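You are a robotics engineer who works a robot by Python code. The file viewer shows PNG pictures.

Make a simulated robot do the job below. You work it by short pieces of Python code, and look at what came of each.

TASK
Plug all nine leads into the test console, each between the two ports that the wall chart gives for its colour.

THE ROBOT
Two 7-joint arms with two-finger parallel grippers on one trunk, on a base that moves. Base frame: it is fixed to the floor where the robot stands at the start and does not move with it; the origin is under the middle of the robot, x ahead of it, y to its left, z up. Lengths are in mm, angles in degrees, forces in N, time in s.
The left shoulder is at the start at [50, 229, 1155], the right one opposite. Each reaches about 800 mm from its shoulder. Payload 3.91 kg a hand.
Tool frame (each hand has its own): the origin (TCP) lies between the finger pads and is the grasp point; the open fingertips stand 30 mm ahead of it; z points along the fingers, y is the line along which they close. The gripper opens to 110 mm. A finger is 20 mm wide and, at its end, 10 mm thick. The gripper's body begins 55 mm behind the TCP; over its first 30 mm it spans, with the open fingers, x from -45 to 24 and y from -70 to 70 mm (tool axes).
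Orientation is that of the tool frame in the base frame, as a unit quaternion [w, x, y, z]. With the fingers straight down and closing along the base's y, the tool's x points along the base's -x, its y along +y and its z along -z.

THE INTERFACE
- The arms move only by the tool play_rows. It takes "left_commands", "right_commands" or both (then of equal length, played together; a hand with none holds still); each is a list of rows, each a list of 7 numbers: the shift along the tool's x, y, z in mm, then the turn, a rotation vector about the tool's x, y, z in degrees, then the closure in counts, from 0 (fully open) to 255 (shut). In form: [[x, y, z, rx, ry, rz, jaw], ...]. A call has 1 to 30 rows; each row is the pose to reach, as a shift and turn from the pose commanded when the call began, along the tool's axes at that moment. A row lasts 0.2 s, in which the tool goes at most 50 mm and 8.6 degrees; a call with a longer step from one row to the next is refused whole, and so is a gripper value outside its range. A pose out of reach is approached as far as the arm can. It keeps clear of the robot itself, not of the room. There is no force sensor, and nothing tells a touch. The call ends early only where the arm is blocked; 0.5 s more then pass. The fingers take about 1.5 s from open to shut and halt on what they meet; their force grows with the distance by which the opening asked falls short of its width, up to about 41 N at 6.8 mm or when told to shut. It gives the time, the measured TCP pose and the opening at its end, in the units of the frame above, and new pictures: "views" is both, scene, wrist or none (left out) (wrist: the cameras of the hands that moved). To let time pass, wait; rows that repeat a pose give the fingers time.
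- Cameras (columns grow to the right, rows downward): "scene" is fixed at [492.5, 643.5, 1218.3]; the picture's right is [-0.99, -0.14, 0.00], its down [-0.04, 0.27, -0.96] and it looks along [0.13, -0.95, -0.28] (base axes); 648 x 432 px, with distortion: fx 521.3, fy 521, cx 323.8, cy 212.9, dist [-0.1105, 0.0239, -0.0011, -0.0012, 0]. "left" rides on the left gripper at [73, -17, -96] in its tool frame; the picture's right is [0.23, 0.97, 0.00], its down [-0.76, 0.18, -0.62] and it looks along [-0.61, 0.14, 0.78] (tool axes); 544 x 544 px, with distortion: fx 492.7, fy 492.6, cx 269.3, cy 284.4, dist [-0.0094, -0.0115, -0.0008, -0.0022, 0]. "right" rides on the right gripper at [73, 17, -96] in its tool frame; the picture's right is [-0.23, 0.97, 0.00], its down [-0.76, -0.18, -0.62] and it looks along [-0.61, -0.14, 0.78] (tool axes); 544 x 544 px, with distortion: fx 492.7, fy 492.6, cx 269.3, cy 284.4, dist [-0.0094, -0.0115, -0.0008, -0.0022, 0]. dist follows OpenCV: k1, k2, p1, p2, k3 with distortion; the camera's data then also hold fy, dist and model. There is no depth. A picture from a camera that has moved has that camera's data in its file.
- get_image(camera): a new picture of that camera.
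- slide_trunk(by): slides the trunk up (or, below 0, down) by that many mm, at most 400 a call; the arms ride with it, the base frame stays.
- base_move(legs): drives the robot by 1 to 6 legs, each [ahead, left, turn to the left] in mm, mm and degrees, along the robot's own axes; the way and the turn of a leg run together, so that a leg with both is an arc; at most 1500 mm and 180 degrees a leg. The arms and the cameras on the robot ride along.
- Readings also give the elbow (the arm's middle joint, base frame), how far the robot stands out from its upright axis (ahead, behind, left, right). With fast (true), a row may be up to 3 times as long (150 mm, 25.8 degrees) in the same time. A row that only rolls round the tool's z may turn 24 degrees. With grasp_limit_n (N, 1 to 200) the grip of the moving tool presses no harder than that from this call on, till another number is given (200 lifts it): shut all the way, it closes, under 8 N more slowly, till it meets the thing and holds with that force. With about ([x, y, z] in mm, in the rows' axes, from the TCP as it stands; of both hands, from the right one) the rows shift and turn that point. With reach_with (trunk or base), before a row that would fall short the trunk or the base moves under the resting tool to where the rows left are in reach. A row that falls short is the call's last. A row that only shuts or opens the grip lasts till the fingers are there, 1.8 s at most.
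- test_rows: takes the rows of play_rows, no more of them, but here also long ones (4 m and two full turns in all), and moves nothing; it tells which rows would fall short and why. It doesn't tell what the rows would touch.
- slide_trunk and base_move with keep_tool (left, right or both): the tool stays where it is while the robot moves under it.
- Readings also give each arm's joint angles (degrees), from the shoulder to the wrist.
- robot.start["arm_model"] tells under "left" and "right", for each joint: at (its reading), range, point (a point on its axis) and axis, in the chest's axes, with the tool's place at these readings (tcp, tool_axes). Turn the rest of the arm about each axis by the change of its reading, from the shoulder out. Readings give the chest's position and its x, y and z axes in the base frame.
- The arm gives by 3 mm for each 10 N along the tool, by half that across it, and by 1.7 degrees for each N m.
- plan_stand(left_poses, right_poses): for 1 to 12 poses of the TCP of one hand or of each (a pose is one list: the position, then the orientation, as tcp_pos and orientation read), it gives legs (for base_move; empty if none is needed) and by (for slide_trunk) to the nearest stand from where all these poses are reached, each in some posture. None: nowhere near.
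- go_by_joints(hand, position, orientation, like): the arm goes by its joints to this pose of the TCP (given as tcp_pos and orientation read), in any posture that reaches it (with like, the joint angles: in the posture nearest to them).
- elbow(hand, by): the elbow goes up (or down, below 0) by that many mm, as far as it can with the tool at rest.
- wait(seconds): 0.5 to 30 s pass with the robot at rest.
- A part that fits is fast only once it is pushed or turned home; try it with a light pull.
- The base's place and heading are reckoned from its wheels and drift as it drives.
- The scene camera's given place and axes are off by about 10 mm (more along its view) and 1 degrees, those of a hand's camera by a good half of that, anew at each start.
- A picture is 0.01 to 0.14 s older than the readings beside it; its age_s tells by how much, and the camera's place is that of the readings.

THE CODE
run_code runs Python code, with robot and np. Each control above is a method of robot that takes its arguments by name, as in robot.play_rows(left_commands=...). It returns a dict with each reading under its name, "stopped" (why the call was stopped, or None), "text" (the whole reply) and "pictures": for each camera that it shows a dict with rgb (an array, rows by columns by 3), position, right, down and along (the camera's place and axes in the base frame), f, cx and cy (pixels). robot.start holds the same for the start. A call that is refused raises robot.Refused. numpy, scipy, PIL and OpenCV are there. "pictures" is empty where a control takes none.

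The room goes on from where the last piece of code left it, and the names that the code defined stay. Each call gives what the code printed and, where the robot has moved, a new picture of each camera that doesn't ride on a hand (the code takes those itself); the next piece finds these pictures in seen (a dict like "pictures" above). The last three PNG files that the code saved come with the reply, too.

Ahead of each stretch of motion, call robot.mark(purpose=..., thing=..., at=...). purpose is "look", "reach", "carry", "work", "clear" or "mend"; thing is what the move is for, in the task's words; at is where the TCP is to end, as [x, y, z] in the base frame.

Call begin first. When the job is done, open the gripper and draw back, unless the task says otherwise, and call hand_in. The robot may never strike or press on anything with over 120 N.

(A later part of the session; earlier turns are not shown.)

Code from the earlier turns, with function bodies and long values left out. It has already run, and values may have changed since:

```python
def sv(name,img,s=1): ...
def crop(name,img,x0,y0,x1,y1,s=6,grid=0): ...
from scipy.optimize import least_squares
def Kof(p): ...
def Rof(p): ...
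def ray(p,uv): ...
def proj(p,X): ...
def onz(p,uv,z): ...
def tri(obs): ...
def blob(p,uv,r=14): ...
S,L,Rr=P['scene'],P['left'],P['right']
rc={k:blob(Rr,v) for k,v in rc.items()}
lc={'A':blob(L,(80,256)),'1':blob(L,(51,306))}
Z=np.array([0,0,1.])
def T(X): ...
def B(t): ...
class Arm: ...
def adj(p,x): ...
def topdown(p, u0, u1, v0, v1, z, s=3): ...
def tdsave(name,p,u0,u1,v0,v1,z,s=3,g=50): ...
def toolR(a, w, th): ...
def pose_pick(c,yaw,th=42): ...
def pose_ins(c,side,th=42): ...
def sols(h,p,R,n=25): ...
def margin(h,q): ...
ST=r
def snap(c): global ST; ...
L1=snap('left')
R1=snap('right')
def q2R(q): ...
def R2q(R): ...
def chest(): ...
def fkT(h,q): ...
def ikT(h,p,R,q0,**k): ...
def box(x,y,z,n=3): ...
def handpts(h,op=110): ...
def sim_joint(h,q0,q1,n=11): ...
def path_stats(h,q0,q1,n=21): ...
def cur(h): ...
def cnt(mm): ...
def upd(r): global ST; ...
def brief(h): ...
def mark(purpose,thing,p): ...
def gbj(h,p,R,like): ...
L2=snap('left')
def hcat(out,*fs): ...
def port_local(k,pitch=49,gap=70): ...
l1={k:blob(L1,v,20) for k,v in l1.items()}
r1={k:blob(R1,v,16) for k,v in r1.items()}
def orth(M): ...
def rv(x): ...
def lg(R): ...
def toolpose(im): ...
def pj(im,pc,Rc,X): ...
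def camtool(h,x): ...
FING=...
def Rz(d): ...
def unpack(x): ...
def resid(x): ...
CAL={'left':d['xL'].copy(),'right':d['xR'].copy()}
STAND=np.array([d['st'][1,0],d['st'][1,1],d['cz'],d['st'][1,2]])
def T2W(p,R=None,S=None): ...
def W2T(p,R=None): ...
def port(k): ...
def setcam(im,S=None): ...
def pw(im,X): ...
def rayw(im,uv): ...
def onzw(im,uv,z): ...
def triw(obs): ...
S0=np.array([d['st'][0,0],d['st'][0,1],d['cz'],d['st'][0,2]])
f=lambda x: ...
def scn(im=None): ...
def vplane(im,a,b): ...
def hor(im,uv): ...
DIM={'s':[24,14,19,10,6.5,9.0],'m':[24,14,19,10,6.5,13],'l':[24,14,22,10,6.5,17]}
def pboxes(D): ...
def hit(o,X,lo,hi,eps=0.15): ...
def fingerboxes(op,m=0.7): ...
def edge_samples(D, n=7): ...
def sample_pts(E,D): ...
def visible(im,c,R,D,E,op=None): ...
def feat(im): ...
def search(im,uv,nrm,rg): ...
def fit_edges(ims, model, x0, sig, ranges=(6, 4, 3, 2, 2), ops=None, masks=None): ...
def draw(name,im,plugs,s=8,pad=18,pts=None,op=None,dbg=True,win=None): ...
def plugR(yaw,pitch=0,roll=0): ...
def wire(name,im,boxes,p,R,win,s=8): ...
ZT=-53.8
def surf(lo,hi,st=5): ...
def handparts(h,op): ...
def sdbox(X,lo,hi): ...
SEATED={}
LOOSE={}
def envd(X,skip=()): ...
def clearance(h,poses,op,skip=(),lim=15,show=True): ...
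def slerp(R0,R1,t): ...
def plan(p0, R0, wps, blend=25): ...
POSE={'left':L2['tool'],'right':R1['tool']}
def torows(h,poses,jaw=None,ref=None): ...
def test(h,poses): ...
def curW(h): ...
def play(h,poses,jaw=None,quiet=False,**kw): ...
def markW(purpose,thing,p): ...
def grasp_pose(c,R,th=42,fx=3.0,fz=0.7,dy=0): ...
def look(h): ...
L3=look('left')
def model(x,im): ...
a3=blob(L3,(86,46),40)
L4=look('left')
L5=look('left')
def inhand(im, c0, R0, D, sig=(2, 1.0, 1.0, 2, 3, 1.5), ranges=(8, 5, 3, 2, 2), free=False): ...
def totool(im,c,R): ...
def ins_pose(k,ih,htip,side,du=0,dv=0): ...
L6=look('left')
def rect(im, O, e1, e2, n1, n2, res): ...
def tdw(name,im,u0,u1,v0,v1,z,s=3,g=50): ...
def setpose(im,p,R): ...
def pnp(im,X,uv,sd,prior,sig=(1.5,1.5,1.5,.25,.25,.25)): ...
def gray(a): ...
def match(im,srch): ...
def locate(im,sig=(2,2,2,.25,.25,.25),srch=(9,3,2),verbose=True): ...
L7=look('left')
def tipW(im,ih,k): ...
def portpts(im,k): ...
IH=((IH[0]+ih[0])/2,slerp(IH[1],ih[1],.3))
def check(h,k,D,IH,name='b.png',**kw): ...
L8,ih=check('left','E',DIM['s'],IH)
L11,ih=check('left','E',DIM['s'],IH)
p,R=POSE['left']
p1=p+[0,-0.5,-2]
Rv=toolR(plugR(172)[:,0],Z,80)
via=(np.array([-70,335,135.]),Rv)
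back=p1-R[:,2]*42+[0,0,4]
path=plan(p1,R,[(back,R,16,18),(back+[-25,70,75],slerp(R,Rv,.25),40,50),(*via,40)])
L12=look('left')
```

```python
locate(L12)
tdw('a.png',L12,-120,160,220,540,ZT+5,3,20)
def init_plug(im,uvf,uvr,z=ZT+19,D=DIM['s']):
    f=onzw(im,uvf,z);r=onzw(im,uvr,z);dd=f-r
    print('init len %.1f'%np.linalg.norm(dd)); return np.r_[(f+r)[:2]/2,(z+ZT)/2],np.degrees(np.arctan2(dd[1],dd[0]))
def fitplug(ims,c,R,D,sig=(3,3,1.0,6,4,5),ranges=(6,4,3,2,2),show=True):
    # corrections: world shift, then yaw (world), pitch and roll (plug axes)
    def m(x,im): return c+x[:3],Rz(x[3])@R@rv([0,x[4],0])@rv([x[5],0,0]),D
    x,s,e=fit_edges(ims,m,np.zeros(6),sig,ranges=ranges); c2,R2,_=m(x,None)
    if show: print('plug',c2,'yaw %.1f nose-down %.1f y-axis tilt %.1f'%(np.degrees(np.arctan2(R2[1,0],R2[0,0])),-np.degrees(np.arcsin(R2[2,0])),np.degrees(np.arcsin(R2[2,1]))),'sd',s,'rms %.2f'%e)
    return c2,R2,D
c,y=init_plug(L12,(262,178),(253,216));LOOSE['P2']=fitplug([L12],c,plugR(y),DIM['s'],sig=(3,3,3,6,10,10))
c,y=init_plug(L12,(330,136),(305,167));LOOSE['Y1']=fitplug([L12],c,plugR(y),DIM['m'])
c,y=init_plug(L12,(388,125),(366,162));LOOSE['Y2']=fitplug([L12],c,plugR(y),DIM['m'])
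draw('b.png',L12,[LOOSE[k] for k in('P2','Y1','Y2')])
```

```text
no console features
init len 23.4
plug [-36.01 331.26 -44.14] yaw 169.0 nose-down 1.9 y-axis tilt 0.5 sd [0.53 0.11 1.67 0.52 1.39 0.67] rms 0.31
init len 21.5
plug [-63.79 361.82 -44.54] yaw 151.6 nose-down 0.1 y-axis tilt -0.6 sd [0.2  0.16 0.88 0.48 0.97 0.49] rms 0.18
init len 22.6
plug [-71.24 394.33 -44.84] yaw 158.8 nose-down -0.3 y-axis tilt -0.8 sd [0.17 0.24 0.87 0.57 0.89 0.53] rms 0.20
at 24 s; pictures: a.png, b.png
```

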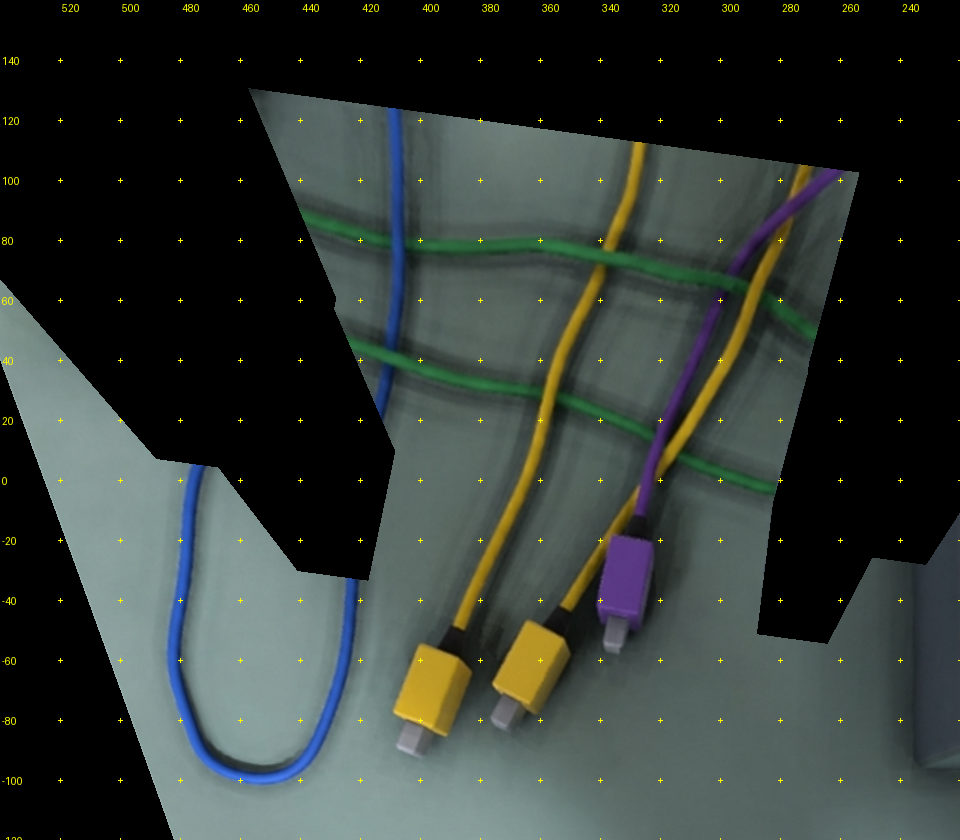

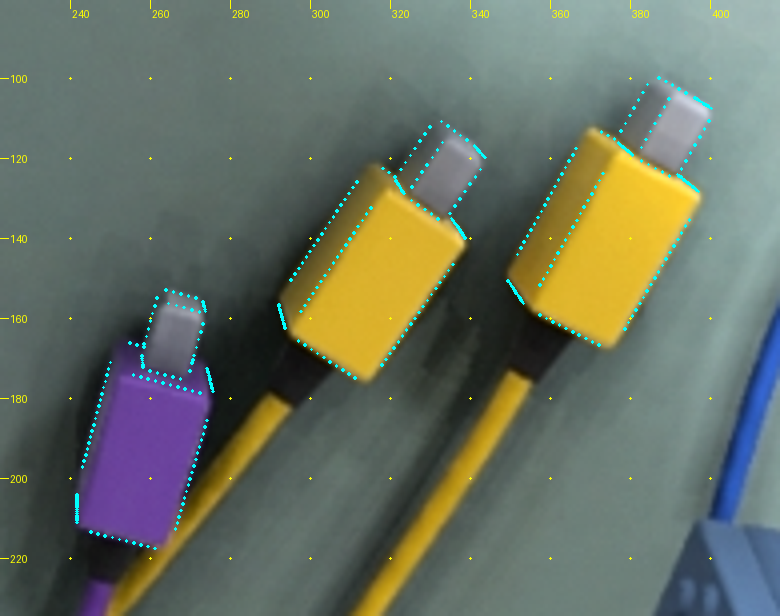

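```python
FING['left']+=[((10,-9.95,30),(254.7,179.8)),((10,9.95,30),(330,196.3)),((-10,9.95,30),(311,252.5))]
BAO=[]
def addba(im,stand,X,uv,sd): BAO.append(dict(im=im,tp=toolpose(im),stand=stand,X=np.array(X,float),uv=np.array(uv,float),sd=np.array(sd,float)))
def addm(im,stand): m=im['m']; addba(im,stand,[a[1] for a in m],[a[2] for a in m],[a[3] for a in m])
for im,s_,pp in((L,0,lc),(Rr,0,rc),(L1,1,l1),(R1,1,r1),(L3,1,{'A':a3})): addba(im,s_,[port(k) for k in pp],list(pp.values()),[.2]*len(pp))
a2=None
for im in(L6,L7,L8,L11): addm(im,1)
NST=2
STS=[S0.copy(),STAND.copy()]
def runba(fsd=2.0,verbose=True):
    ns=len(STS)
    def un(x): return x[:6],x[6:12],x[12],x[13],x[14:14+3*ns].reshape(ns,3),x[14+3*ns:].reshape(-1,6)
    def f(x):
        xl,xr,cz,sc_,st,nz=un(x);out=[]
        for o,n in zip(BAO,nz):
            h=o['im']['cam'];s=st[o['stand']];p,R=T2W(o['tp'][0]+n[:3],rv(n[3:])@o['tp'][1],np.array([s[0],s[1],cz,s[2]]));t,Rc=camtool(h,xl if h=='left' else xr)
            out.append(((pj(o['im'],p+R@t,R@Rc,o['X']*(1+sc_/100))-o['uv'])/o['sd'][:,None]).ravel())
        for h,xx in(('left',xl),('right',xr)):
            out.append((pj(L,*camtool(h,xx),np.array([q[0] for q in FING[h]]))-np.array([q[1] for q in FING[h]])).ravel()/fsd); out.append(xx/np.array([5,5,5,.6,.6,.6]))
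        out.append((nz/np.array([.5,.5,.5,.1,.1,.1])).ravel()); return np.concatenate(out)
    x0=np.r_[CAL['left'],CAL['right'],STAND[2],0,np.array(STS)[:,[0,1,3]].ravel(),np.zeros(6*len(BAO))]
    r=least_squares(f,x0);xl,xr,cz,sc_,st,nz=un(r.x);sd=un(np.sqrt(np.diag(np.linalg.inv(r.jac.T@r.jac))))
    if verbose:
        print('L',xl,sd[0],'\nR',xr,sd[1],'\ncz',cz,'scale%',sc_,sd[3],'\n',st,'rms',np.sqrt(np.mean(r.fun**2)));print(nz)
        for h,xx in(('left',xl),('right',xr)): print((pj(L,*camtool(h,xx),np.array([q[0] for q in FING[h]]))-np.array([q[1] for q in FING[h]])).ravel())
    return xl,xr,cz,sc_,st
res=runba()
res=runba(8)
```

```text
L [-1.59 -3.29  2.43  0.12 -0.48 -0.06] [0.25 0.3  0.36 0.06 0.1  0.06] 
R [ 0.61 -2.98  3.82 -0.44 -0.41  0.1 ] [0.45 0.45 0.55 0.11 0.11 0.11] 
cz 874.4693288166224 scale% -0.2680538891019163 0.1282953425901369 
 [[ 673.37 -142.13   -0.1 ]
 [ 672.94 -148.     -0.54]] rms 0.47915413034339616
[[-0.25 -0.08 -0.2  -0.01  0.07 -0.04]
 [ 0.25  0.08  0.31  0.05 -0.05 -0.02]
 [-0.3  -0.27 -0.31 -0.01  0.06  0.01]
 [-0.28 -0.11 -0.18 -0.04  0.05  0.02]
 [ 0.11 -0.44  0.15 -0.02  0.    0.02]
 [ 0.5   0.14 -0.1  -0.01  0.    0.06]
 [ 0.2   0.08  0.42 -0.03 -0.02 -0.05]
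 [-0.39  0.46  0.22 -0.05  0.01  0.01]
 [ 0.15  0.14 -0.31 -0.02  0.04  0.01]]
[ 2.75  0.27  2.53  1.79 -1.73  0.18 -3.    1.61  3.52  0.6  -2.39 -1.12 -2.68 -0.1 ]
[ 0.21 -1.41  1.1   0.32 -0.02 -0.5  -0.71  1.1 ]
L [-1.2  -3.14  1.61  0.1  -0.43 -0.08] [0.35 0.52 0.84 0.07 0.12 0.07] 
R [ 0.78 -3.35  2.62 -0.45 -0.38  0.05] [0.95 0.96 1.15 0.13 0.14 0.14] 
cz 874.7235495467004 scale% -0.05477159991053258 0.1797499252826461 
 [[ 673.88 -142.09   -0.04]
 [ 673.25 -147.6    -0.49]] rms 0.3832849323863221
[[-0.22 -0.07 -0.18 -0.01  0.06 -0.03]
 [ 0.22  0.07  0.26  0.05 -0.04 -0.02]
 [-0.08 -0.22 -0.23 -0.03  0.04  0.01]
 [-0.18 -0.08 -0.2  -0.04  0.04  0.01]
 [ 0.06  0.1  -0.07  0.01 -0.    0.  ]
 [ 0.44 -0.01 -0.04 -0.01 -0.    0.05]
 [ 0.13 -0.08  0.46 -0.03 -0.02 -0.05]
 [-0.45  0.3   0.27 -0.05  0.    0.01]
 [ 0.09 -0.01 -0.27 -0.01  0.04  0.01]]
[ 2.67 -0.03  2.41  1.14 -4.12 -0.38 -5.09  0.78  2.42  0.19 -3.91 -1.57 -4.01 -0.86]
[ 2.49 -3.56  2.98 -1.97 -0.33 -1.89 -1.05 -0.63]
at 24 s; pictures: none, as the robot has not moved
```

```python
for h in FING: FING[h]=[((a[0],a[1]+0.75*np.sign(a[1]),a[2]),b) for a,b in FING[h]]
xl,xr,cz,sc_,st=runba(1.5)
def applyba(res):
    global STAND
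    xl,xr,cz,sc_,st=res; CAL['left']=xl.copy();CAL['right']=xr.copy()
    for i in range(len(STS)): STS[i]=np.array([st[i,0],st[i,1],cz,st[i,2]])
    STAND=STS[-1].copy()
applyba((xl,xr,cz,sc_,st))
for im in(L2,L3,L4,L5,L12): setcam(im)
c,R,D=LOOSE['P2']
for ims in([L2,L3],[L2,L4],[L3,L4]): fitplug(ims,np.array([-15.9,270.2,-44.2]),plugR(-163.8),DIM['s'],sig=(3,3,4,6,2,2))
for k in('P2','Y1','Y2'): LOOSE[k]=fitplug([L12],*LOOSE[k])
print(IH, inhand(L5,*IH,DIM['s'],ranges=(4,3,2,2)))
```

```text
L [-1.37 -3.22  1.82  0.13 -0.51 -0.04] [0.23 0.28 0.31 0.06 0.09 0.06] 
R [ 1.31 -2.62  2.64 -0.45 -0.48  0.13] [0.38 0.4  0.46 0.11 0.11 0.1 ] 
cz 874.7208935752807 scale% -0.10639223523098877 0.12104360397710788 
 [[ 673.22 -142.59   -0.16]
 [ 673.01 -147.83   -0.57]] rms 0.408735049679334
[[-0.29 -0.02 -0.22  0.    0.08 -0.04]
 [ 0.29  0.02  0.14  0.06 -0.03 -0.02]
 [-0.26 -0.12 -0.14  0.01  0.05  0.  ]
 [-0.18 -0.16 -0.23 -0.06  0.04  0.02]
 [ 0.08  0.   -0.04  0.   -0.    0.  ]
 [ 0.48  0.01 -0.03 -0.01  0.01  0.05]
 [ 0.17 -0.06  0.48 -0.03 -0.01 -0.06]
 [-0.41  0.32  0.29 -0.05  0.02  0.  ]
 [ 0.13  0.01 -0.26 -0.01  0.05  0.01]]
[ 0.46 -0.46  0.47  0.89 -0.39  0.09 -1.6   1.31  0.69 -0.3  -0.29 -1.   -0.63 -0.24]
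[-0.39 -0.76  0.33  0.39  0.57 -0.4  -0.06  0.61]
plug [-13.9  270.3  -44.87] yaw -164.2 nose-down 0.9 y-axis tilt 1.3 sd [0.09 0.06 0.18 0.31 0.63 0.45] rms 0.33
plug [-14.19 270.1  -44.72] yaw -163.9 nose-down 0.4 y-axis tilt 0.3 sd [0.15 0.06 0.18 0.28 0.74 0.35] rms 0.38
plug [-14.92 270.47 -47.98] yaw -163.6 nose-down -0.3 y-axis tilt 1.4 sd [0.37 0.1  1.07 0.36 0.91 0.52] rms 0.35
plug [-34.76 331.61 -44.06] yaw 169.0 nose-down 2.0 y-axis tilt 0.5 sd [0.32 0.09 0.89 0.52 1.31 0.62] rms 0.31
plug [-62.51 362.19 -44.73] yaw 151.7 nose-down 0.1 y-axis tilt -0.6 sd [0.2  0.15 0.88 0.48 0.97 0.49] rms 0.17
plug [-69.93 394.77 -45.27] yaw 158.9 nose-down -0.3 y-axis tilt -0.7 sd [0.18 0.24 0.87 0.56 0.9  0.53] rms 0.19
inhand corr [-0.01 -0.36  0.83  0.14 -0.37  0.99] sd [0.25 0.26 0.65 1.29 0.77 0.75] rms 0.38 | centre [-3.17  0.35 29.47] tip [12.33  0.3  45.08] theta 44.8
(array([-3.76, -0.02, 30.06]), array([[ 0.7 ,  0.01,  0.71],
       [ 0.02, -1.  ,  0.  ],
       [ 0.71,  0.01, -0.7 ]])) (array([-3.17,  0.35, 29.47]), array([[ 0.7 ,  0.  ,  0.71],
       [-0.  , -1.  ,  0.01],
       [ 0.71, -0.01, -0.7 ]]))
at 24 s; pictures: none, as the robot has not moved
```

```python
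ZT=-54.4
DIM={'s':[23.8,13.85,18.9,9.95,6.45,8.5],'m':[23.8,13.85,18.9,9.95,6.45,12.8],'l':[23.8,13.85,22,9.95,6.45,16.6]}
POSE['left']=L12['tool']
c,R,D=LOOSE['P2']; R=plugR(169)
g=grasp_pose(c,R,th=80,fx=-3,fz=2.0,dy=1.0)
path=plan(*POSE['left'],[(g[0]+[0,0,45],g[1],30,20),(g[0]+[0,0,18],g[1],16,5),(*g,10)])
clearance('left',path,19.5,skip=('P2',));test('left',path)
markW('reach','purple lead, second plug, to free the yellow cord',g[0])
play('left',path,cnt(18.6))
L13=look('left');sv('a.png',L13['rgb'])
c2=fitplug([L13],c,R,D);print(totool(L13,*c2[:2])[0],g[1].T@(c-g[0]))
draw('b.png',L13,[c2],pad=50)
```

```text
clear {'tips-table': (10.6, 7), 'tips-Y1': (14.8, 7)}
test: every row is in reach
left at [-26.7 329.3 -13.5] err [ 0.2  0.3 -1. ] [-0.2  0.3 -0.1] open 18.5 q [ 81  48 -96  95  89 -86  36] elb [-203.  528.  239.] chz 1153.2 t 26.0
plug [-34.56 331.45 -46.5 ] yaw 168.9 nose-down -3.6 y-axis tilt 0.5 sd [0.18 0.05 0.45 0.22 0.56 0.34] rms 0.37
[ 2.12  1.53 33.84] [ 2.61  1.   32.49]
at 26 s; pictures: scene, a.png, b.png
```

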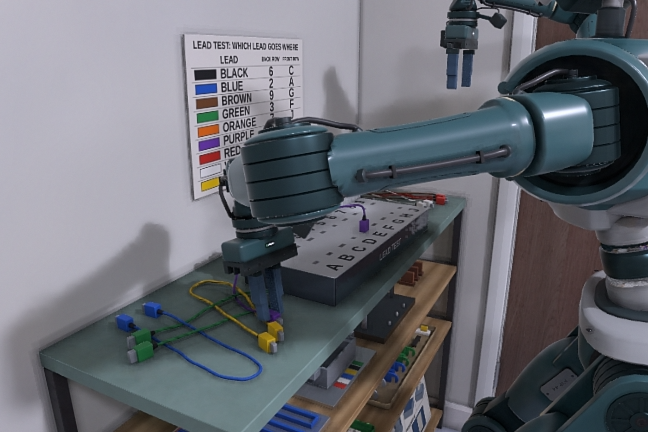

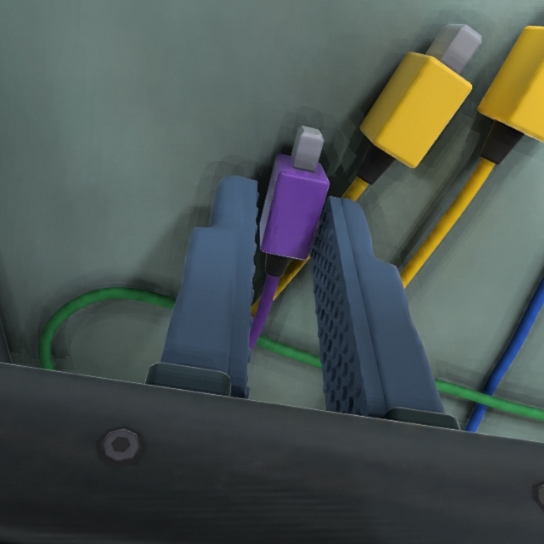

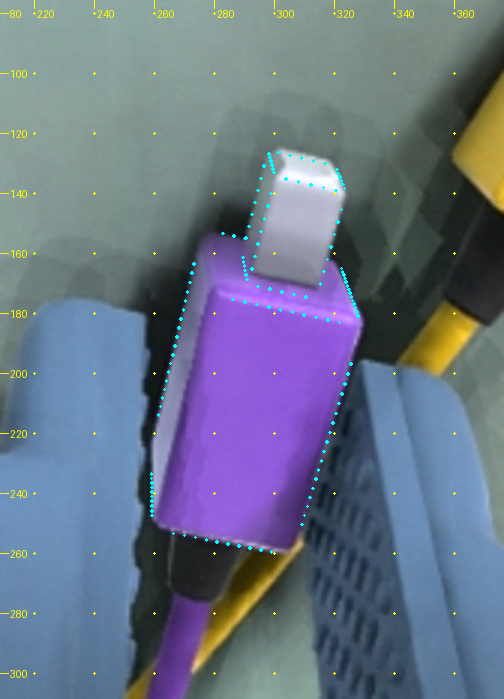

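```python
def model(x,im): return x[:3],plugR(*x[3:6]),x[6:12]
x,s,e=fit_edges([L12,L13],model,np.r_[c2[0],169,0,0,DIM['s']],[3,3,3,5,5,3,.5,.5,2,1,1,2],ranges=(4,3,2,2));print(x,'\n',s)
play('left',[POSE['left']],255)
p,R=POSE['left']; cpl=LOOSE['P2'][0]; Q=Rz(142-169); cn_=np.array([-8,398,cpl[2]])
pe=cn_+Q@(p-cpl)+[0,0,0.7]; Re=Q@R
path=plan(p,R,[(p+[2,3,24],R,14,15),(pe+[0,-4,24],Re,25,15),(pe,Re,12)])
clearance('left',path,13,skip=('P2',));test('left',path)
markW('carry','purple lead, second plug, off the yellow cord',pe)
if ST['left_opening']>10:
    play('left',path)
    L14=look('left');sv('a.png',L14['rgb'])
```

```text
[-33.68 331.68 -49.02 168.79  -2.88   0.59  24.2   14.13  19.78  10.63   6.5    9.23] 
 [0.39 0.1  1.19 0.28 0.97 0.62 0.26 0.17 1.11 0.19 0.14 1.02]
left at [-26.2 328.2 -13.1] err [ 0.6 -0.8 -0.6] [-0.3  0.2 -0. ] open 12.7 q [ 81  48 -96  95  89 -86  36] elb [-203.  528.  239.] chz 1153.2 t 26.5
clear {'tips-table': (11.3, 6)}
test: every row is in reach
left at [ -2.7 391.2 -11.6] err [-0.5 -1.   0.2] [0.1 0.1 0. ] open 12.7 q [ 84  51 -99  89  86 -86   1] elb [-215.  540.  247.] chz 1148.9 t 28.8
at 29 s; pictures: scene, a.png
```

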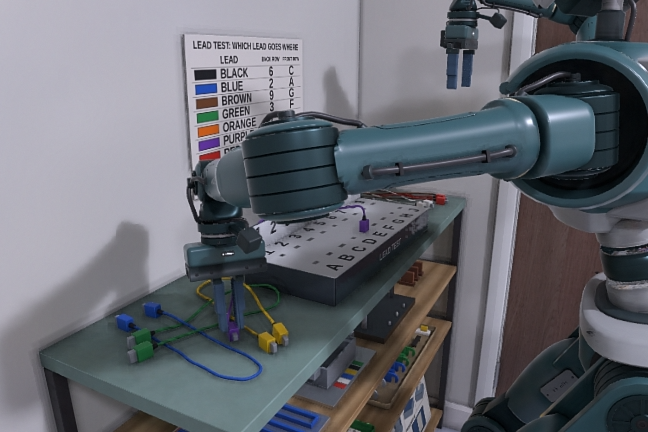

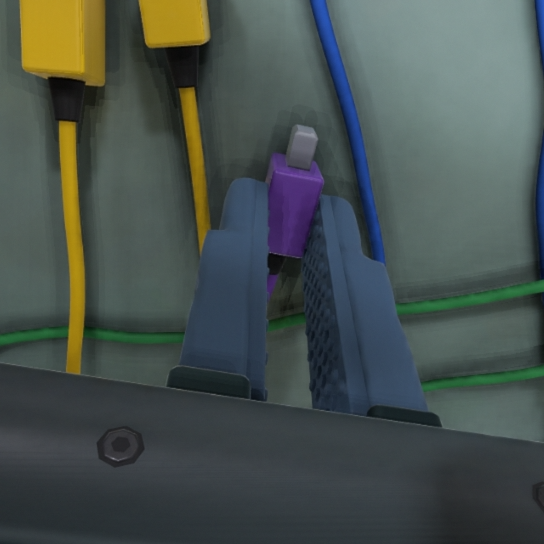

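```python
LOOSE['P2']=(cn_,plugR(142),DIM['s'])
p,R=POSE['left']
markW('clear','purple lead, second plug',p+[0,0,30])
play('left',[(p,R)],cnt(20),quiet=True)
g=grasp_pose(*LOOSE['Y1'][:2],th=43)
path=plan(p,R,[(p+[0,0,32],R,16,14),(g[0]+[0,0,45],g[1],30,12),(g[0]+[0,0,30],g[1],14)])
clearance('left',path+[g],20,skip=('Y1',));test('left',path+[g])
markW('reach','yellow lead, first plug',g[0])
play('left',path)
L15=look('left');sv('a.png',L15['rgb'])
LOOSE['Y1']=fitplug([L15],*LOOSE['Y1'])
draw('b.png',L15,[LOOSE['Y1']],pad=50)
```

```text
clear {'tips-Y2': (-0.4, 7), 'tips-table': (2.8, 7), 'tips-P2': (7.6, 0)}
test: every row is in reach
left at [-47.7 352.5   6.2] err [-1.7 -0.5 -0.3] [-0.   0.1 -0.1] open 19.6 q [  91   28 -120   71  110 -109   11] elb [-143.  442.  271.] chz 1151.8 t 31.4
plug [-62.75 363.84 -44.65] yaw 149.5 nose-down -0.3 y-axis tilt -0.4 sd [0.43 0.64 0.99 1.05 3.8  4.39] rms 0.12
at 31 s; pictures: scene, a.png, b.png
```

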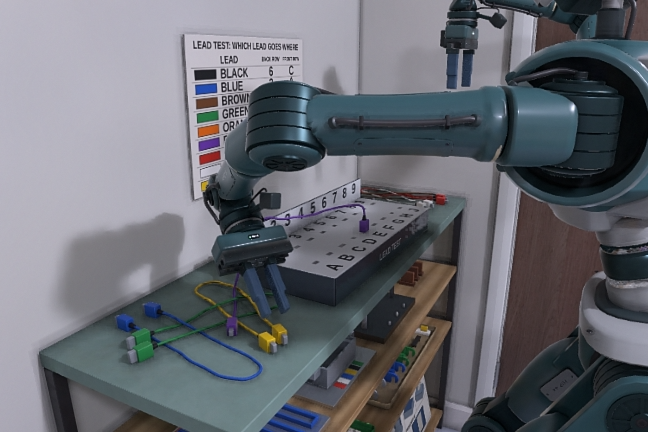

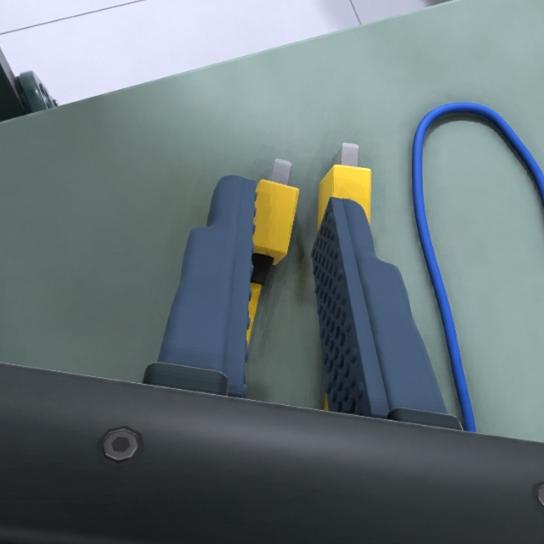

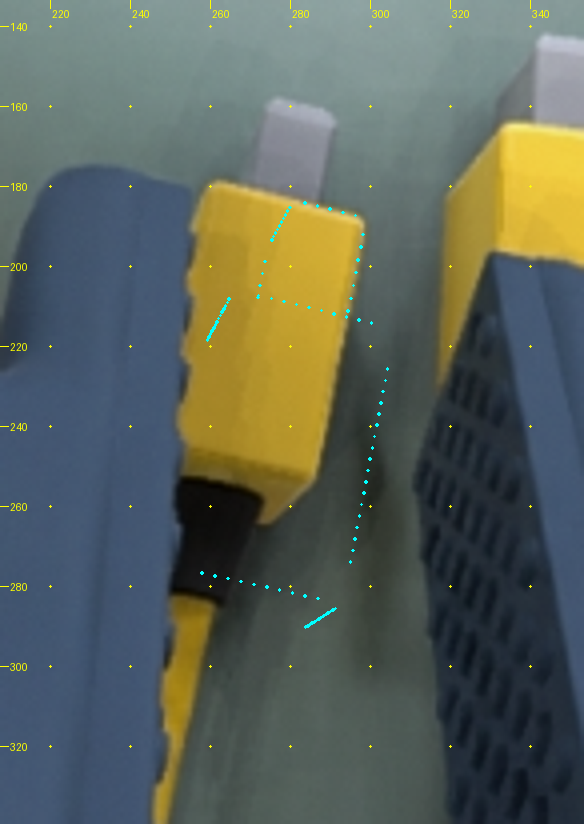

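```python
c,y=init_plug(L15,(278.5,183),(266.5,250));LOOSE['Y1']=fitplug([L15],c,plugR(y),DIM['m'])
f_=onzw(L15,(352,167),ZT+19);R_=plugR(158);LOOSE['Y2']=fitplug([L15],f_-R_@[12,0,9.5],R_,DIM['m'])
draw('b.png',L15,[LOOSE['Y1'],LOOSE['Y2']],pad=20)
POSE['left']=L15['tool']
def flat(R): return plugR(np.degrees(np.arctan2(R[1,0],R[0,0])))
g=grasp_pose(LOOSE['Y1'][0],flat(LOOSE['Y1'][1]),th=43)
path=plan(*POSE['left'],[(g[0]+[0,0,20],g[1],14,6),(*g,10)])
clearance('left',path,19.6,skip=('Y1',));test('left',path);
```

```text
init len 23.5
plug [-72.72 364.5  -44.59] yaw 150.1 nose-down -0.0 y-axis tilt 2.5 sd [0.22 0.41 0.85 0.51 1.17 1.4 ] rms 0.23
plug [-70.52 393.13 -44.59] yaw 156.3 nose-down 1.4 y-axis tilt -1.4 sd [0.25 0.38 0.82 0.56 1.15 0.47] rms 0.33
clear {'tips-Y2': (-0.8, 2), 'tips-table': (3.2, 2)}
test: every row is in reach
at 31 s; pictures: scene, b.png
```

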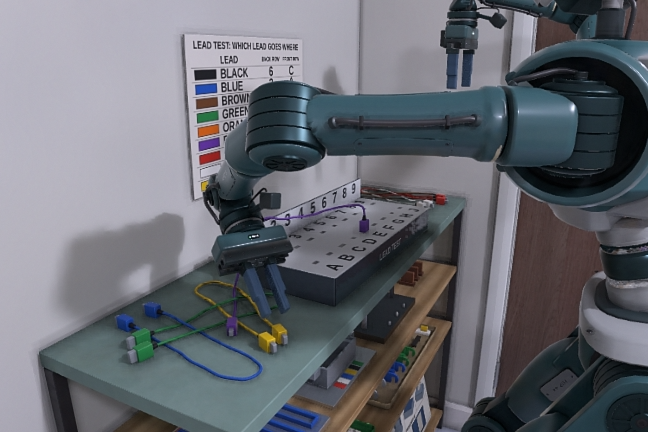

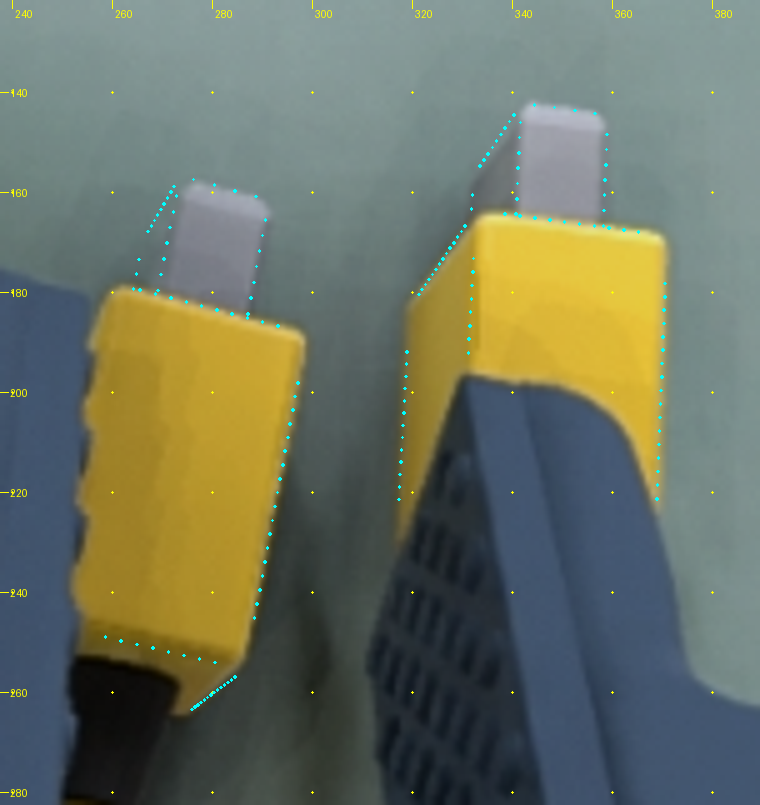

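```python
LOOSE['Y1']=fitplug([L15],LOOSE['Y1'][0],flat(LOOSE['Y1'][1]),DIM['m'],sig=(3,3,.7,4,2,.3))
def square(R):
    # a held plug's faces are parallel to the pads
    a=R[:,0].copy();a[1]=0;a/=np.linalg.norm(a);y=np.array([0,np.sign(R[1,1]),0.]);return np.array([a,y,np.cross(a,y)]).T
def grab(h,name,g,im):
    c,R,D=LOOSE[name]; POSE[h]=im['tool']
    p=POSE[h][0]; up=min(20,max(0,(p-g[0])[2]-4))
    path=plan(*POSE[h],[(g[0]+[0,0,up],g[1],14,6),(*g,10)])
    clearance(h,path,ST[h+'_opening'],skip=(name,))
    play(h,path,quiet=True); play(h,[path[-1]],255)
    im2=look(h); cn=g[1].T@(c-g[0]);Rn=square(g[1].T@R);cn[1]=0.2; print('nominal',cn)
    ih=inhand(im2,cn,Rn,D,sig=(3,.4,1.2,.5,2.5,.7))
    pt,Rt=im2['tool'];draw('b.png',im2,[(pt+Rt@ih[0],Rt@ih[1],D)],pad=40)
    return im2,ih
g=grasp_pose(LOOSE['Y1'][0],flat(LOOSE['Y1'][1]),th=43,dy=1.3)
L16,IH=grab('left','Y1',g,L15)
```

```text
plug [-72.6  364.81 -44.63] yaw 150.2 nose-down -0.5 y-axis tilt 0.1 sd [0.21 0.25 0.65 0.53 1.07 0.3 ] rms 0.28
clear {'tips-Y2': (0.2, 2), 'tips-table': (3.2, 2)}
left at [-55.7 356.2 -23.3] err [1.1 1.9 0.2] [-0.3 -0.1 -0.1] open 12.4 q [  88   28 -120   72  107 -106   10] elb [-143.  444.  252.] chz 1151.7 t 33.0
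nominal [-2.56  0.2  28.28]
inhand corr [ 0.76 -0.03 -0.18  0.01 -0.29 -0.13] sd [0.28 0.18 0.64 0.49 0.89 0.53] rms 0.24 | centre [-2.16  0.23 28.95] tip [13.05  0.28 44.85] theta 43.8
at 33 s; pictures: scene, b.png
```

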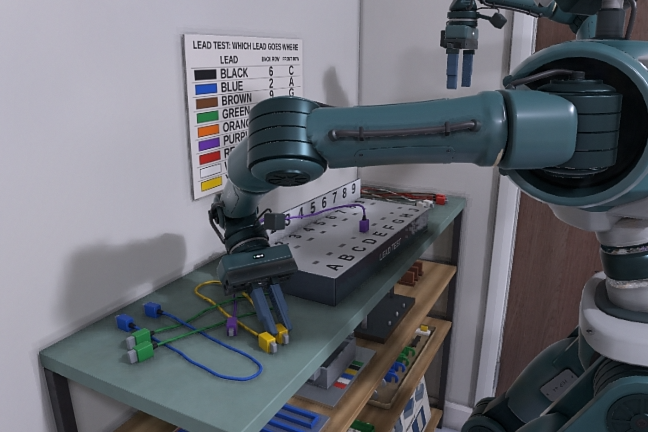

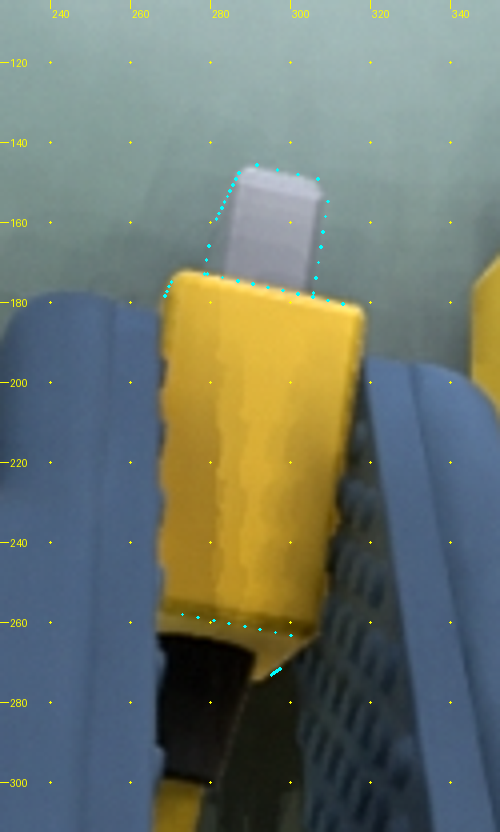

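```python
def carry_path(h,ih,k,side,lift=40,top=75,htip=5,mid=None):
    p,R=POSE[h];hov=ins_pose(k,ih,htip,side); zt=hov[0][2]+top*0.7
    a=p+[0,0,lift]; m=p+(hov[0]-p)*0.3; m[2]=max(zt+10,a[2]+20)
    if mid is not None: m=np.array(mid,float)
    wps=[(a,R,18,20),(m,slerp(R,hov[1],.4),35,60),(hov[0]+[0,side*8,top*0.55],hov[1],32,25),(hov[0]+[0,0,12],hov[1],16,5),(*hov,8)]
    return plan(p,R,wps)
LOOSE.pop('Y1')
path=carry_path('left',IH,'B',1);print(len(path));clearance('left',path,13);r=test('left',path)
if 'every row' in r['text']:
    markW('carry','yellow lead, first plug, to port B',path[-1][0])
    play('left',path)
    L17,ih=check('left','B',DIM['m'],IH);sv('a.png',L17['rgb'])
```

```text
18
clear {'tips-Y2': (5.9, 0)}
test: every row is in reach
left at [-35.  169.   46.5] err [0.3 0.  0.1] [-0.1 -0.1  0.3] open 12.4 q [ 78  50 -93 106 111 -47 -48] elb [-216.  537.  235.] chz 1152.8 t 37.1
locate [-0.3   0.53  0.55 -0.18  0.02  0.06] sd [0.11 0.23 0.16 0.09 0.09 0.06] pA:0.3 gB:0.5 pB:0.4 gC:0.1 gD:0.5 p2:0.8 g3:0.6 p3:0.4 g4:0.2
inhand corr [-0.04 -0.27 -0.24 -2.59 -0.13 -0.31] sd [0.38 0.28 0.84 1.44 1.09 0.85] rms 0.46 | centre [-2.37  0.5  29.09] tip [12.88  0.67 44.95] theta 43.9
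tip (held pose) [0.18 0.53 5.22] (refit) [0.57 0.34 5.27] cmd [0. 0. 5.]
at 37 s; pictures: scene, b.png, a.png
```

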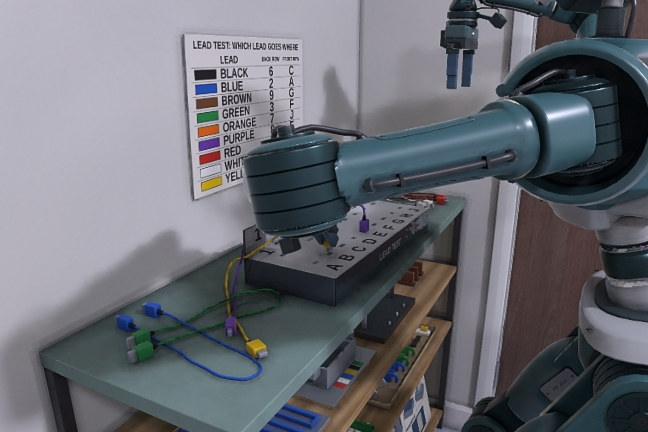

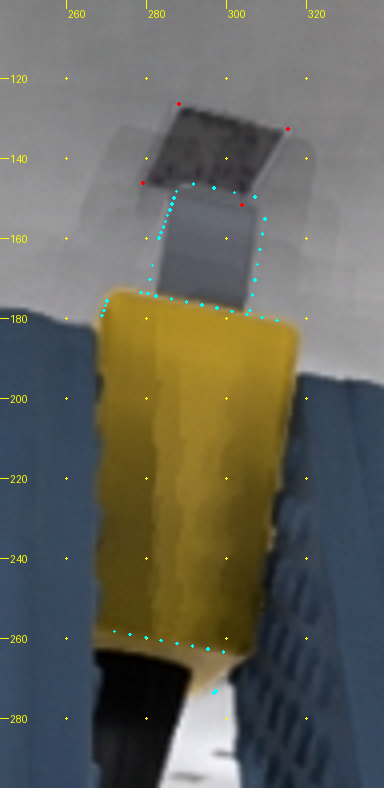

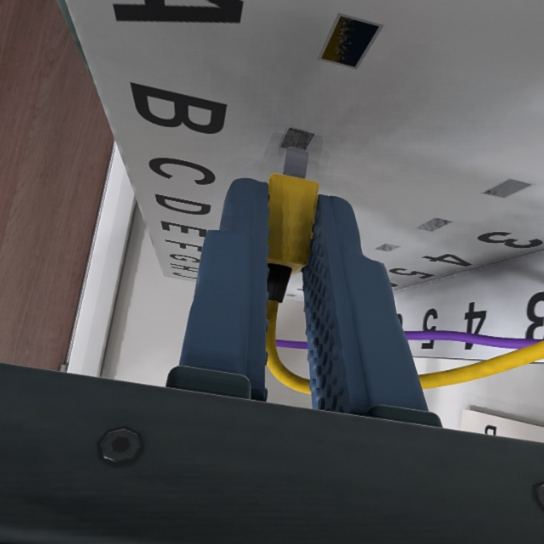

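```python
def depth(h,k,IH,verbose=False):
    im=look(h); locate(im,verbose=verbose); t=tipW(im,IH,k); cmd=POSE[h][0]+POSE[h][1]@(IH[0]+22*IH[1][:,0])-port(k)
    print('  tip',t,'cmd',cmd,'nfeat',len(im.get('m',[])),'open',ST[h+'_opening']); return im,t
def insert(h,k,IH,im,thing,posef=None,side=1,press=-17.5):
    posef=posef or (lambda z:ins_pose(k,IH,z,side))
    POSE[h]=im['tool']; markW('work',thing+', into port '+k,posef(-10)[0])
    play(h,plan(*POSE[h],[(*posef(1.5),4,0),(*posef(-5),3.5)]),quiet=True)
    im,t=depth(h,k,IH)
    if t[2]>-1.9: print('NOT ENTERED'); return False,im
    play(h,plan(*POSE[h],[(*posef(press),3.5)]),quiet=True)
    im,t=depth(h,k,IH)
    if t[2]>-9.4: print('NOT HOME'); return False,im
    play(h,plan(*POSE[h],[(*posef(t[2]+2.0),5)]),quiet=True)
    im2,t2=depth(h,k,IH)
    ok=t2[2]<t[2]+0.6; print('HOLDS' if ok else 'CAME LOOSE'); return ok,im2
def show(im,IH,D,k,name='b.png'):
    pt,Rt=im['tool'];draw(name,im,[(pt+Rt@IH[0],Rt@IH[1],D)],pts=portpts(im,k),pad=25)
IH=((IH[0]+ih[0])/2,IH[1])
ok,im=insert('left','B',IH,L17,'yellow lead, first plug');show(im,IH,DIM['m'],'B')
```

```text
tip [ 0.55 -0.33 -3.2 ] cmd [ 0.  0. -5.] nfeat 7 open 12.4
  tip [  0.51  -0.64 -10.25] cmd [  0.    0.  -17.5] nfeat 6 open 12.4
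  tip [  0.44  -0.66 -10.3 ] cmd [ 0.    0.   -8.25] nfeat 7 open 12.4
HOLDS
at 40 s; pictures: scene, b.png
```

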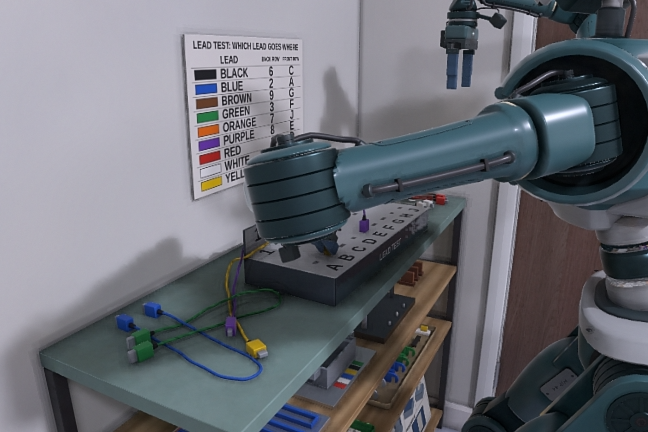

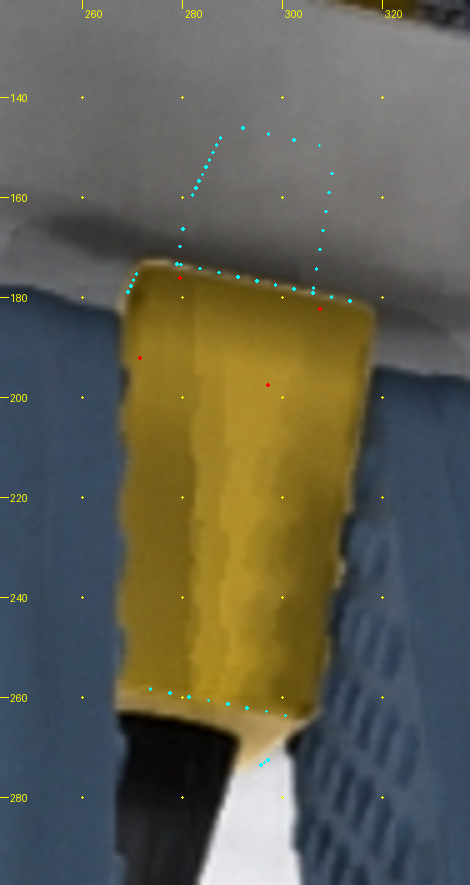

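```python
SEATED['B']='yellow'
Sx=scn();crop('a.png',Sx['rgb'],100,240,300,400,6,10);tdw('b.png',Sx,-130,220,220,560,ZT+10,2.5,20)
```

```text
at 40 s; pictures: a.png, b.png
```

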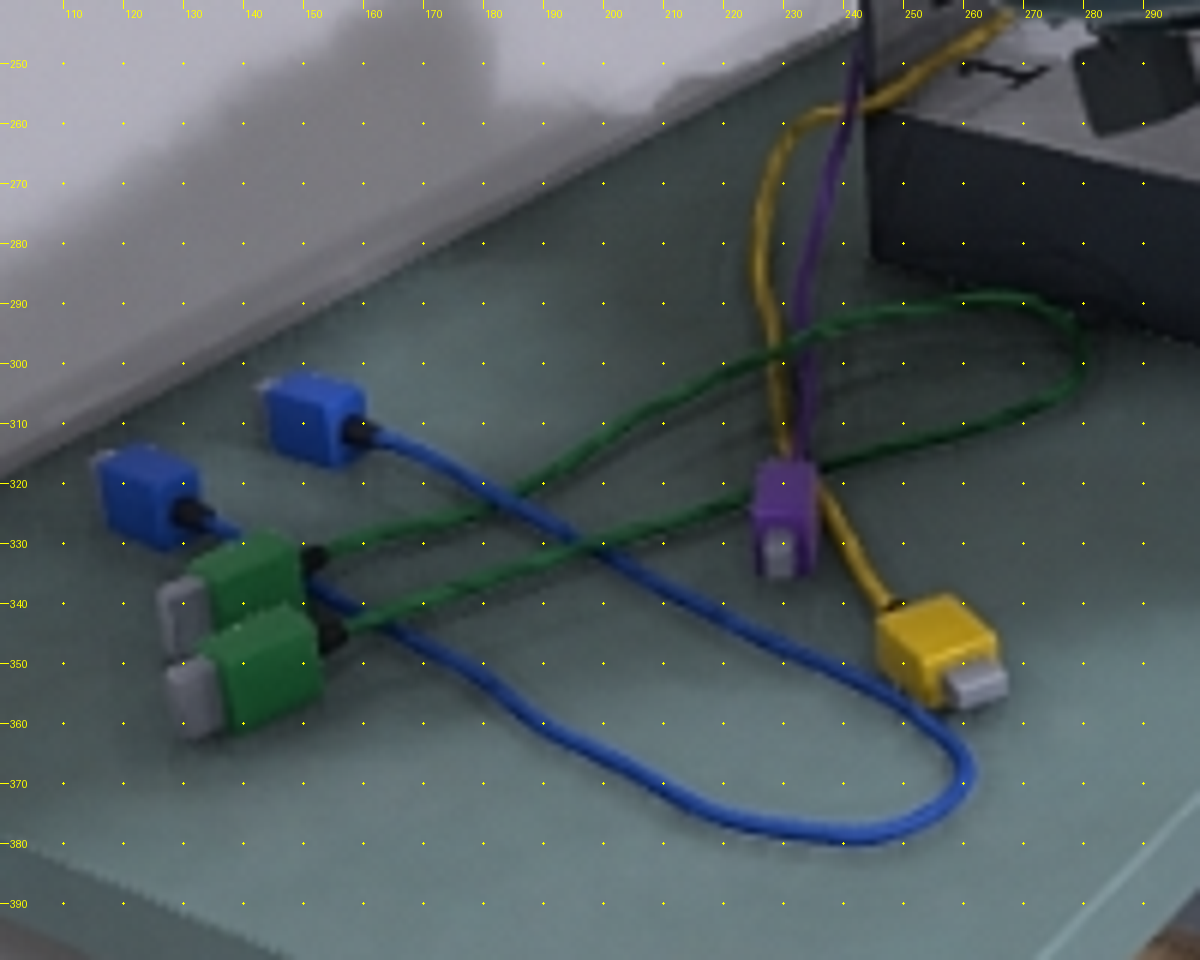

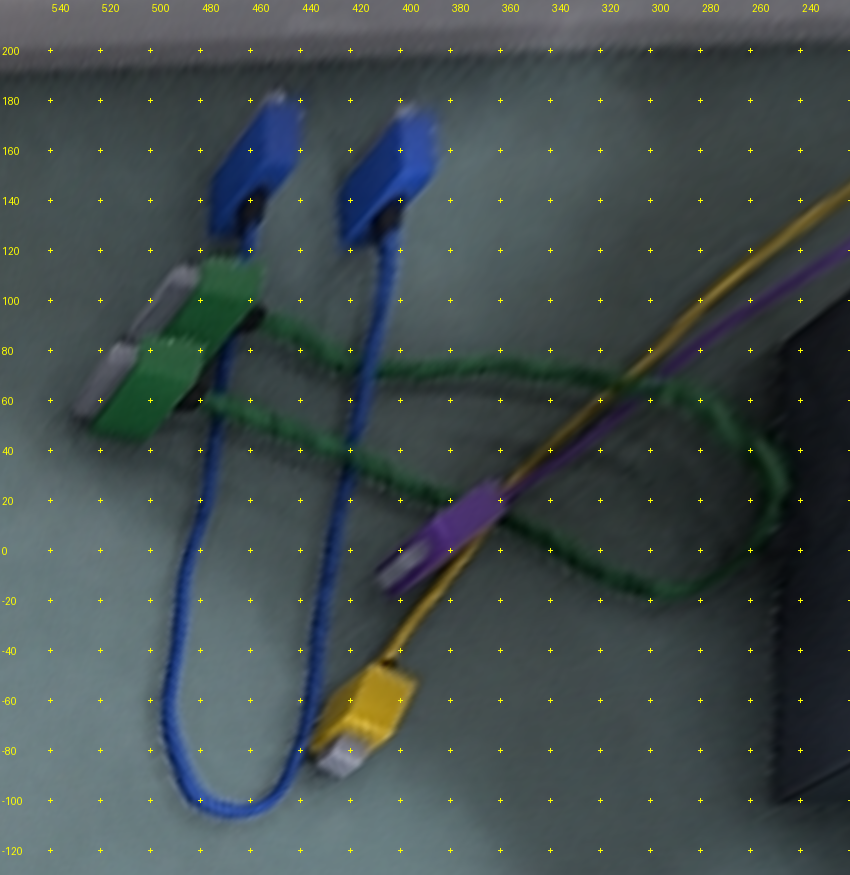

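```python
def release_path(h,relax=-2.0,back=40):
    p,R=POSE[h]; p1=p+[0,0,relax]; return p1,R,p1-R[:,2]*back+[0,0,5]
def go_next(h,thing_old,thing_new,wps_f,open1=24,open2=20,skip=(),go=True,extra=[]):
    p1,R,back=release_path(h)
    path=plan(p1,R,[(back,R,16,16)]+wps_f(back,R))
    clearance(h,path+extra,max(open1,open2),skip=skip); r=test(h,path+extra)
    if not go or 'every row' not in r['text']: return False
    markW('clear',thing_old,back)
    play(h,[(p1,R)]+path[:3],cnt(open1),quiet=True) if False else (play(h,[(p1,R)],cnt(open1),quiet=True),play(h,path[:3],quiet=True))
    markW('reach',thing_new,(extra or path)[-1][0])
    play(h,path[3:],[cnt(open1)]+[cnt(open2)]*(len(path)-4)); return True
LOOSE.update(B1=(np.array([152,408,-45.]),plugR(-3),DIM['m']),B2=(np.array([152,460,-45.]),plugR(-3),DIM['m']),G1=(np.array([98,483,-43.]),plugR(70),DIM['l']),G2=(np.array([65,503,-43.]),plugR(75),DIM['l']),P2=(np.array([3,385,-45.]),plugR(130),DIM['s']),Y2=(np.array([-65,415,-47.]),plugR(155,0,90),DIM['m']))
g=grasp_pose(*LOOSE['B1'][:2],th=43)
ok=go_next('left','yellow lead, first plug','blue lead, first plug',lambda b,R:[(b+[0,70,60],slerp(R,g[1],.3),40,50),(g[0]+[-15,0,85],g[1],35,20),(g[0]+[0,0,45],g[1],16)],open2=30,skip=('B','B1'),extra=[g])
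L18=look('left');sv('a.png',L18['rgb'],2)
```

```text
clear {'tips-table': (2.8, 20), 'tips-console': (14.5, 0)}
test: every row is in reach
left at [136.4 407.1  22.5] err [ 3.3 -1.9  1.3] [ 0.3  0.  -0.4] open 29.7 q [  83   58 -103   92   44  -37 -122] elb [-247.  565.  248.] chz 1150.1 t 45.3
at 45 s; pictures: scene, a.png
```

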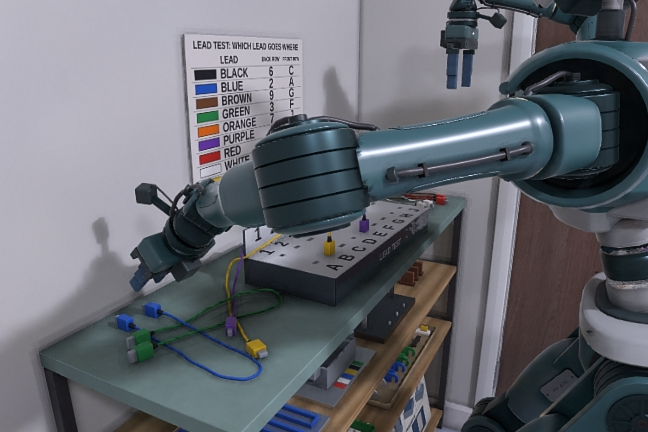

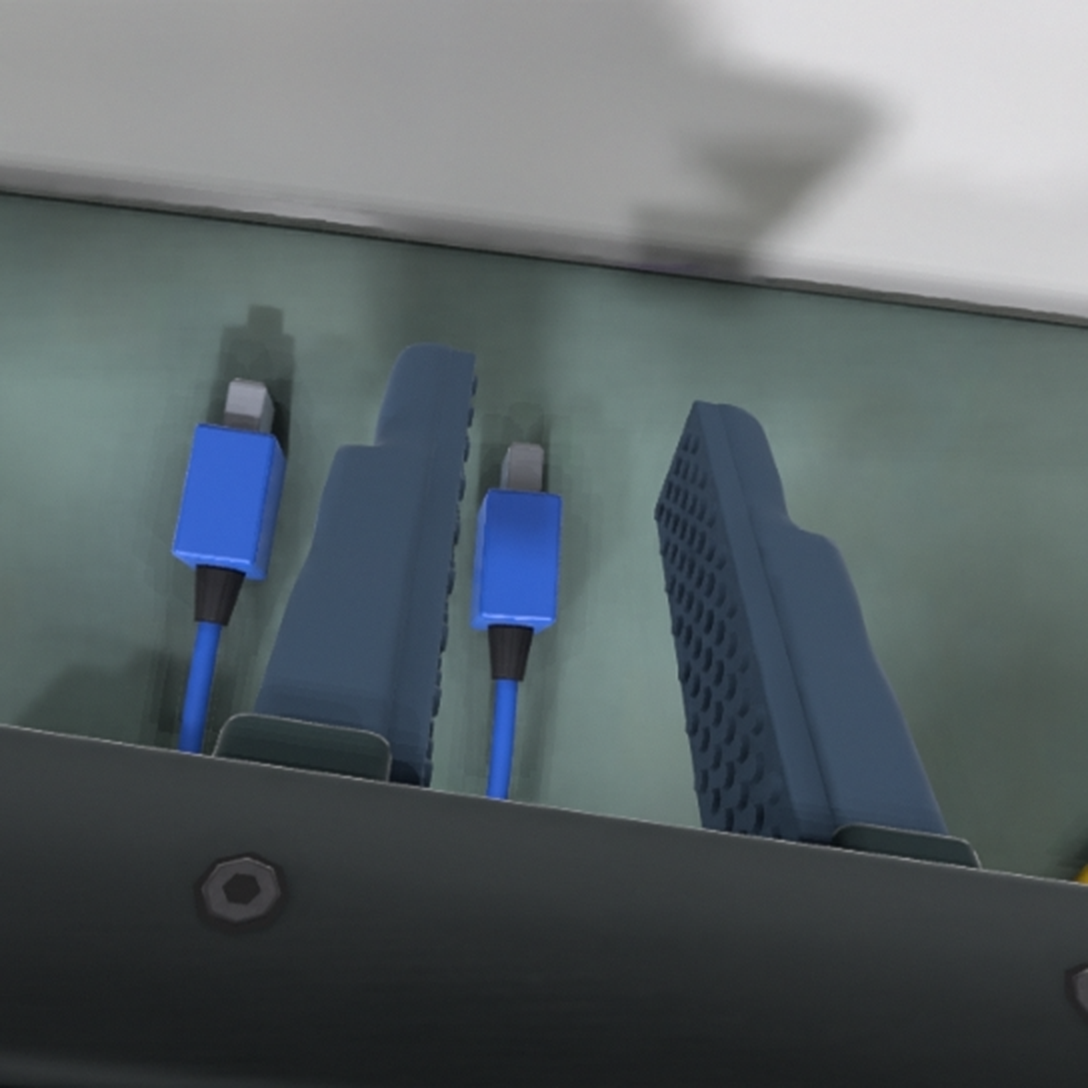

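```python
TS=(3,3,.7,4,2,.3)
c,y=init_plug(L18,(262,247),(258.5,309));LOOSE['B1']=fitplug([L18],c,plugR(y),DIM['m'],sig=TS)
c,y=init_plug(L18,(118,214),(106,279));LOOSE['B2']=fitplug([L18],c,plugR(y),DIM['m'],sig=TS)
draw('a.png',L18,[LOOSE['B1'],LOOSE['B2']],pad=20)
g=grasp_pose(LOOSE['B1'][0],flat(LOOSE['B1'][1]),th=43)
L19,IH=grab('left','B1',g,L18)
```

```text
init len 22.6
plug [145.88 407.83 -44.88] yaw 1.7 nose-down 1.3 y-axis tilt -0.0 sd [0.16 0.09 0.59 0.34 0.94 0.24] rms 0.25
init len 23.2
plug [150.39 460.52 -45.42] yaw -1.4 nose-down 0.8 y-axis tilt 0.1 sd [0.16 0.1  0.53 0.3  0.83 0.22] rms 0.29
clear {'tips-table': (2.9, 3)}
left at [126.5 406.2 -24.4] err [-0.5 -1.1 -0.7] [-0.1 -0.1 -0.2] open 12.7 q [  75   56 -101   91   32  -38 -109] elb [-243.  557.  221.] chz 1150.1 t 47.2
nominal [-2.56  0.2  28.28]
inhand corr [ 0.26  0.07 -0.   -0.22 -0.18  0.13] sd [0.29 0.19 0.65 0.44 0.8  0.44] rms 0.32 | centre [-2.39  0.13 28.48] tip [12.29  0.08 44.87] theta 41.9
at 47 s; pictures: scene, a.png, b.png
```

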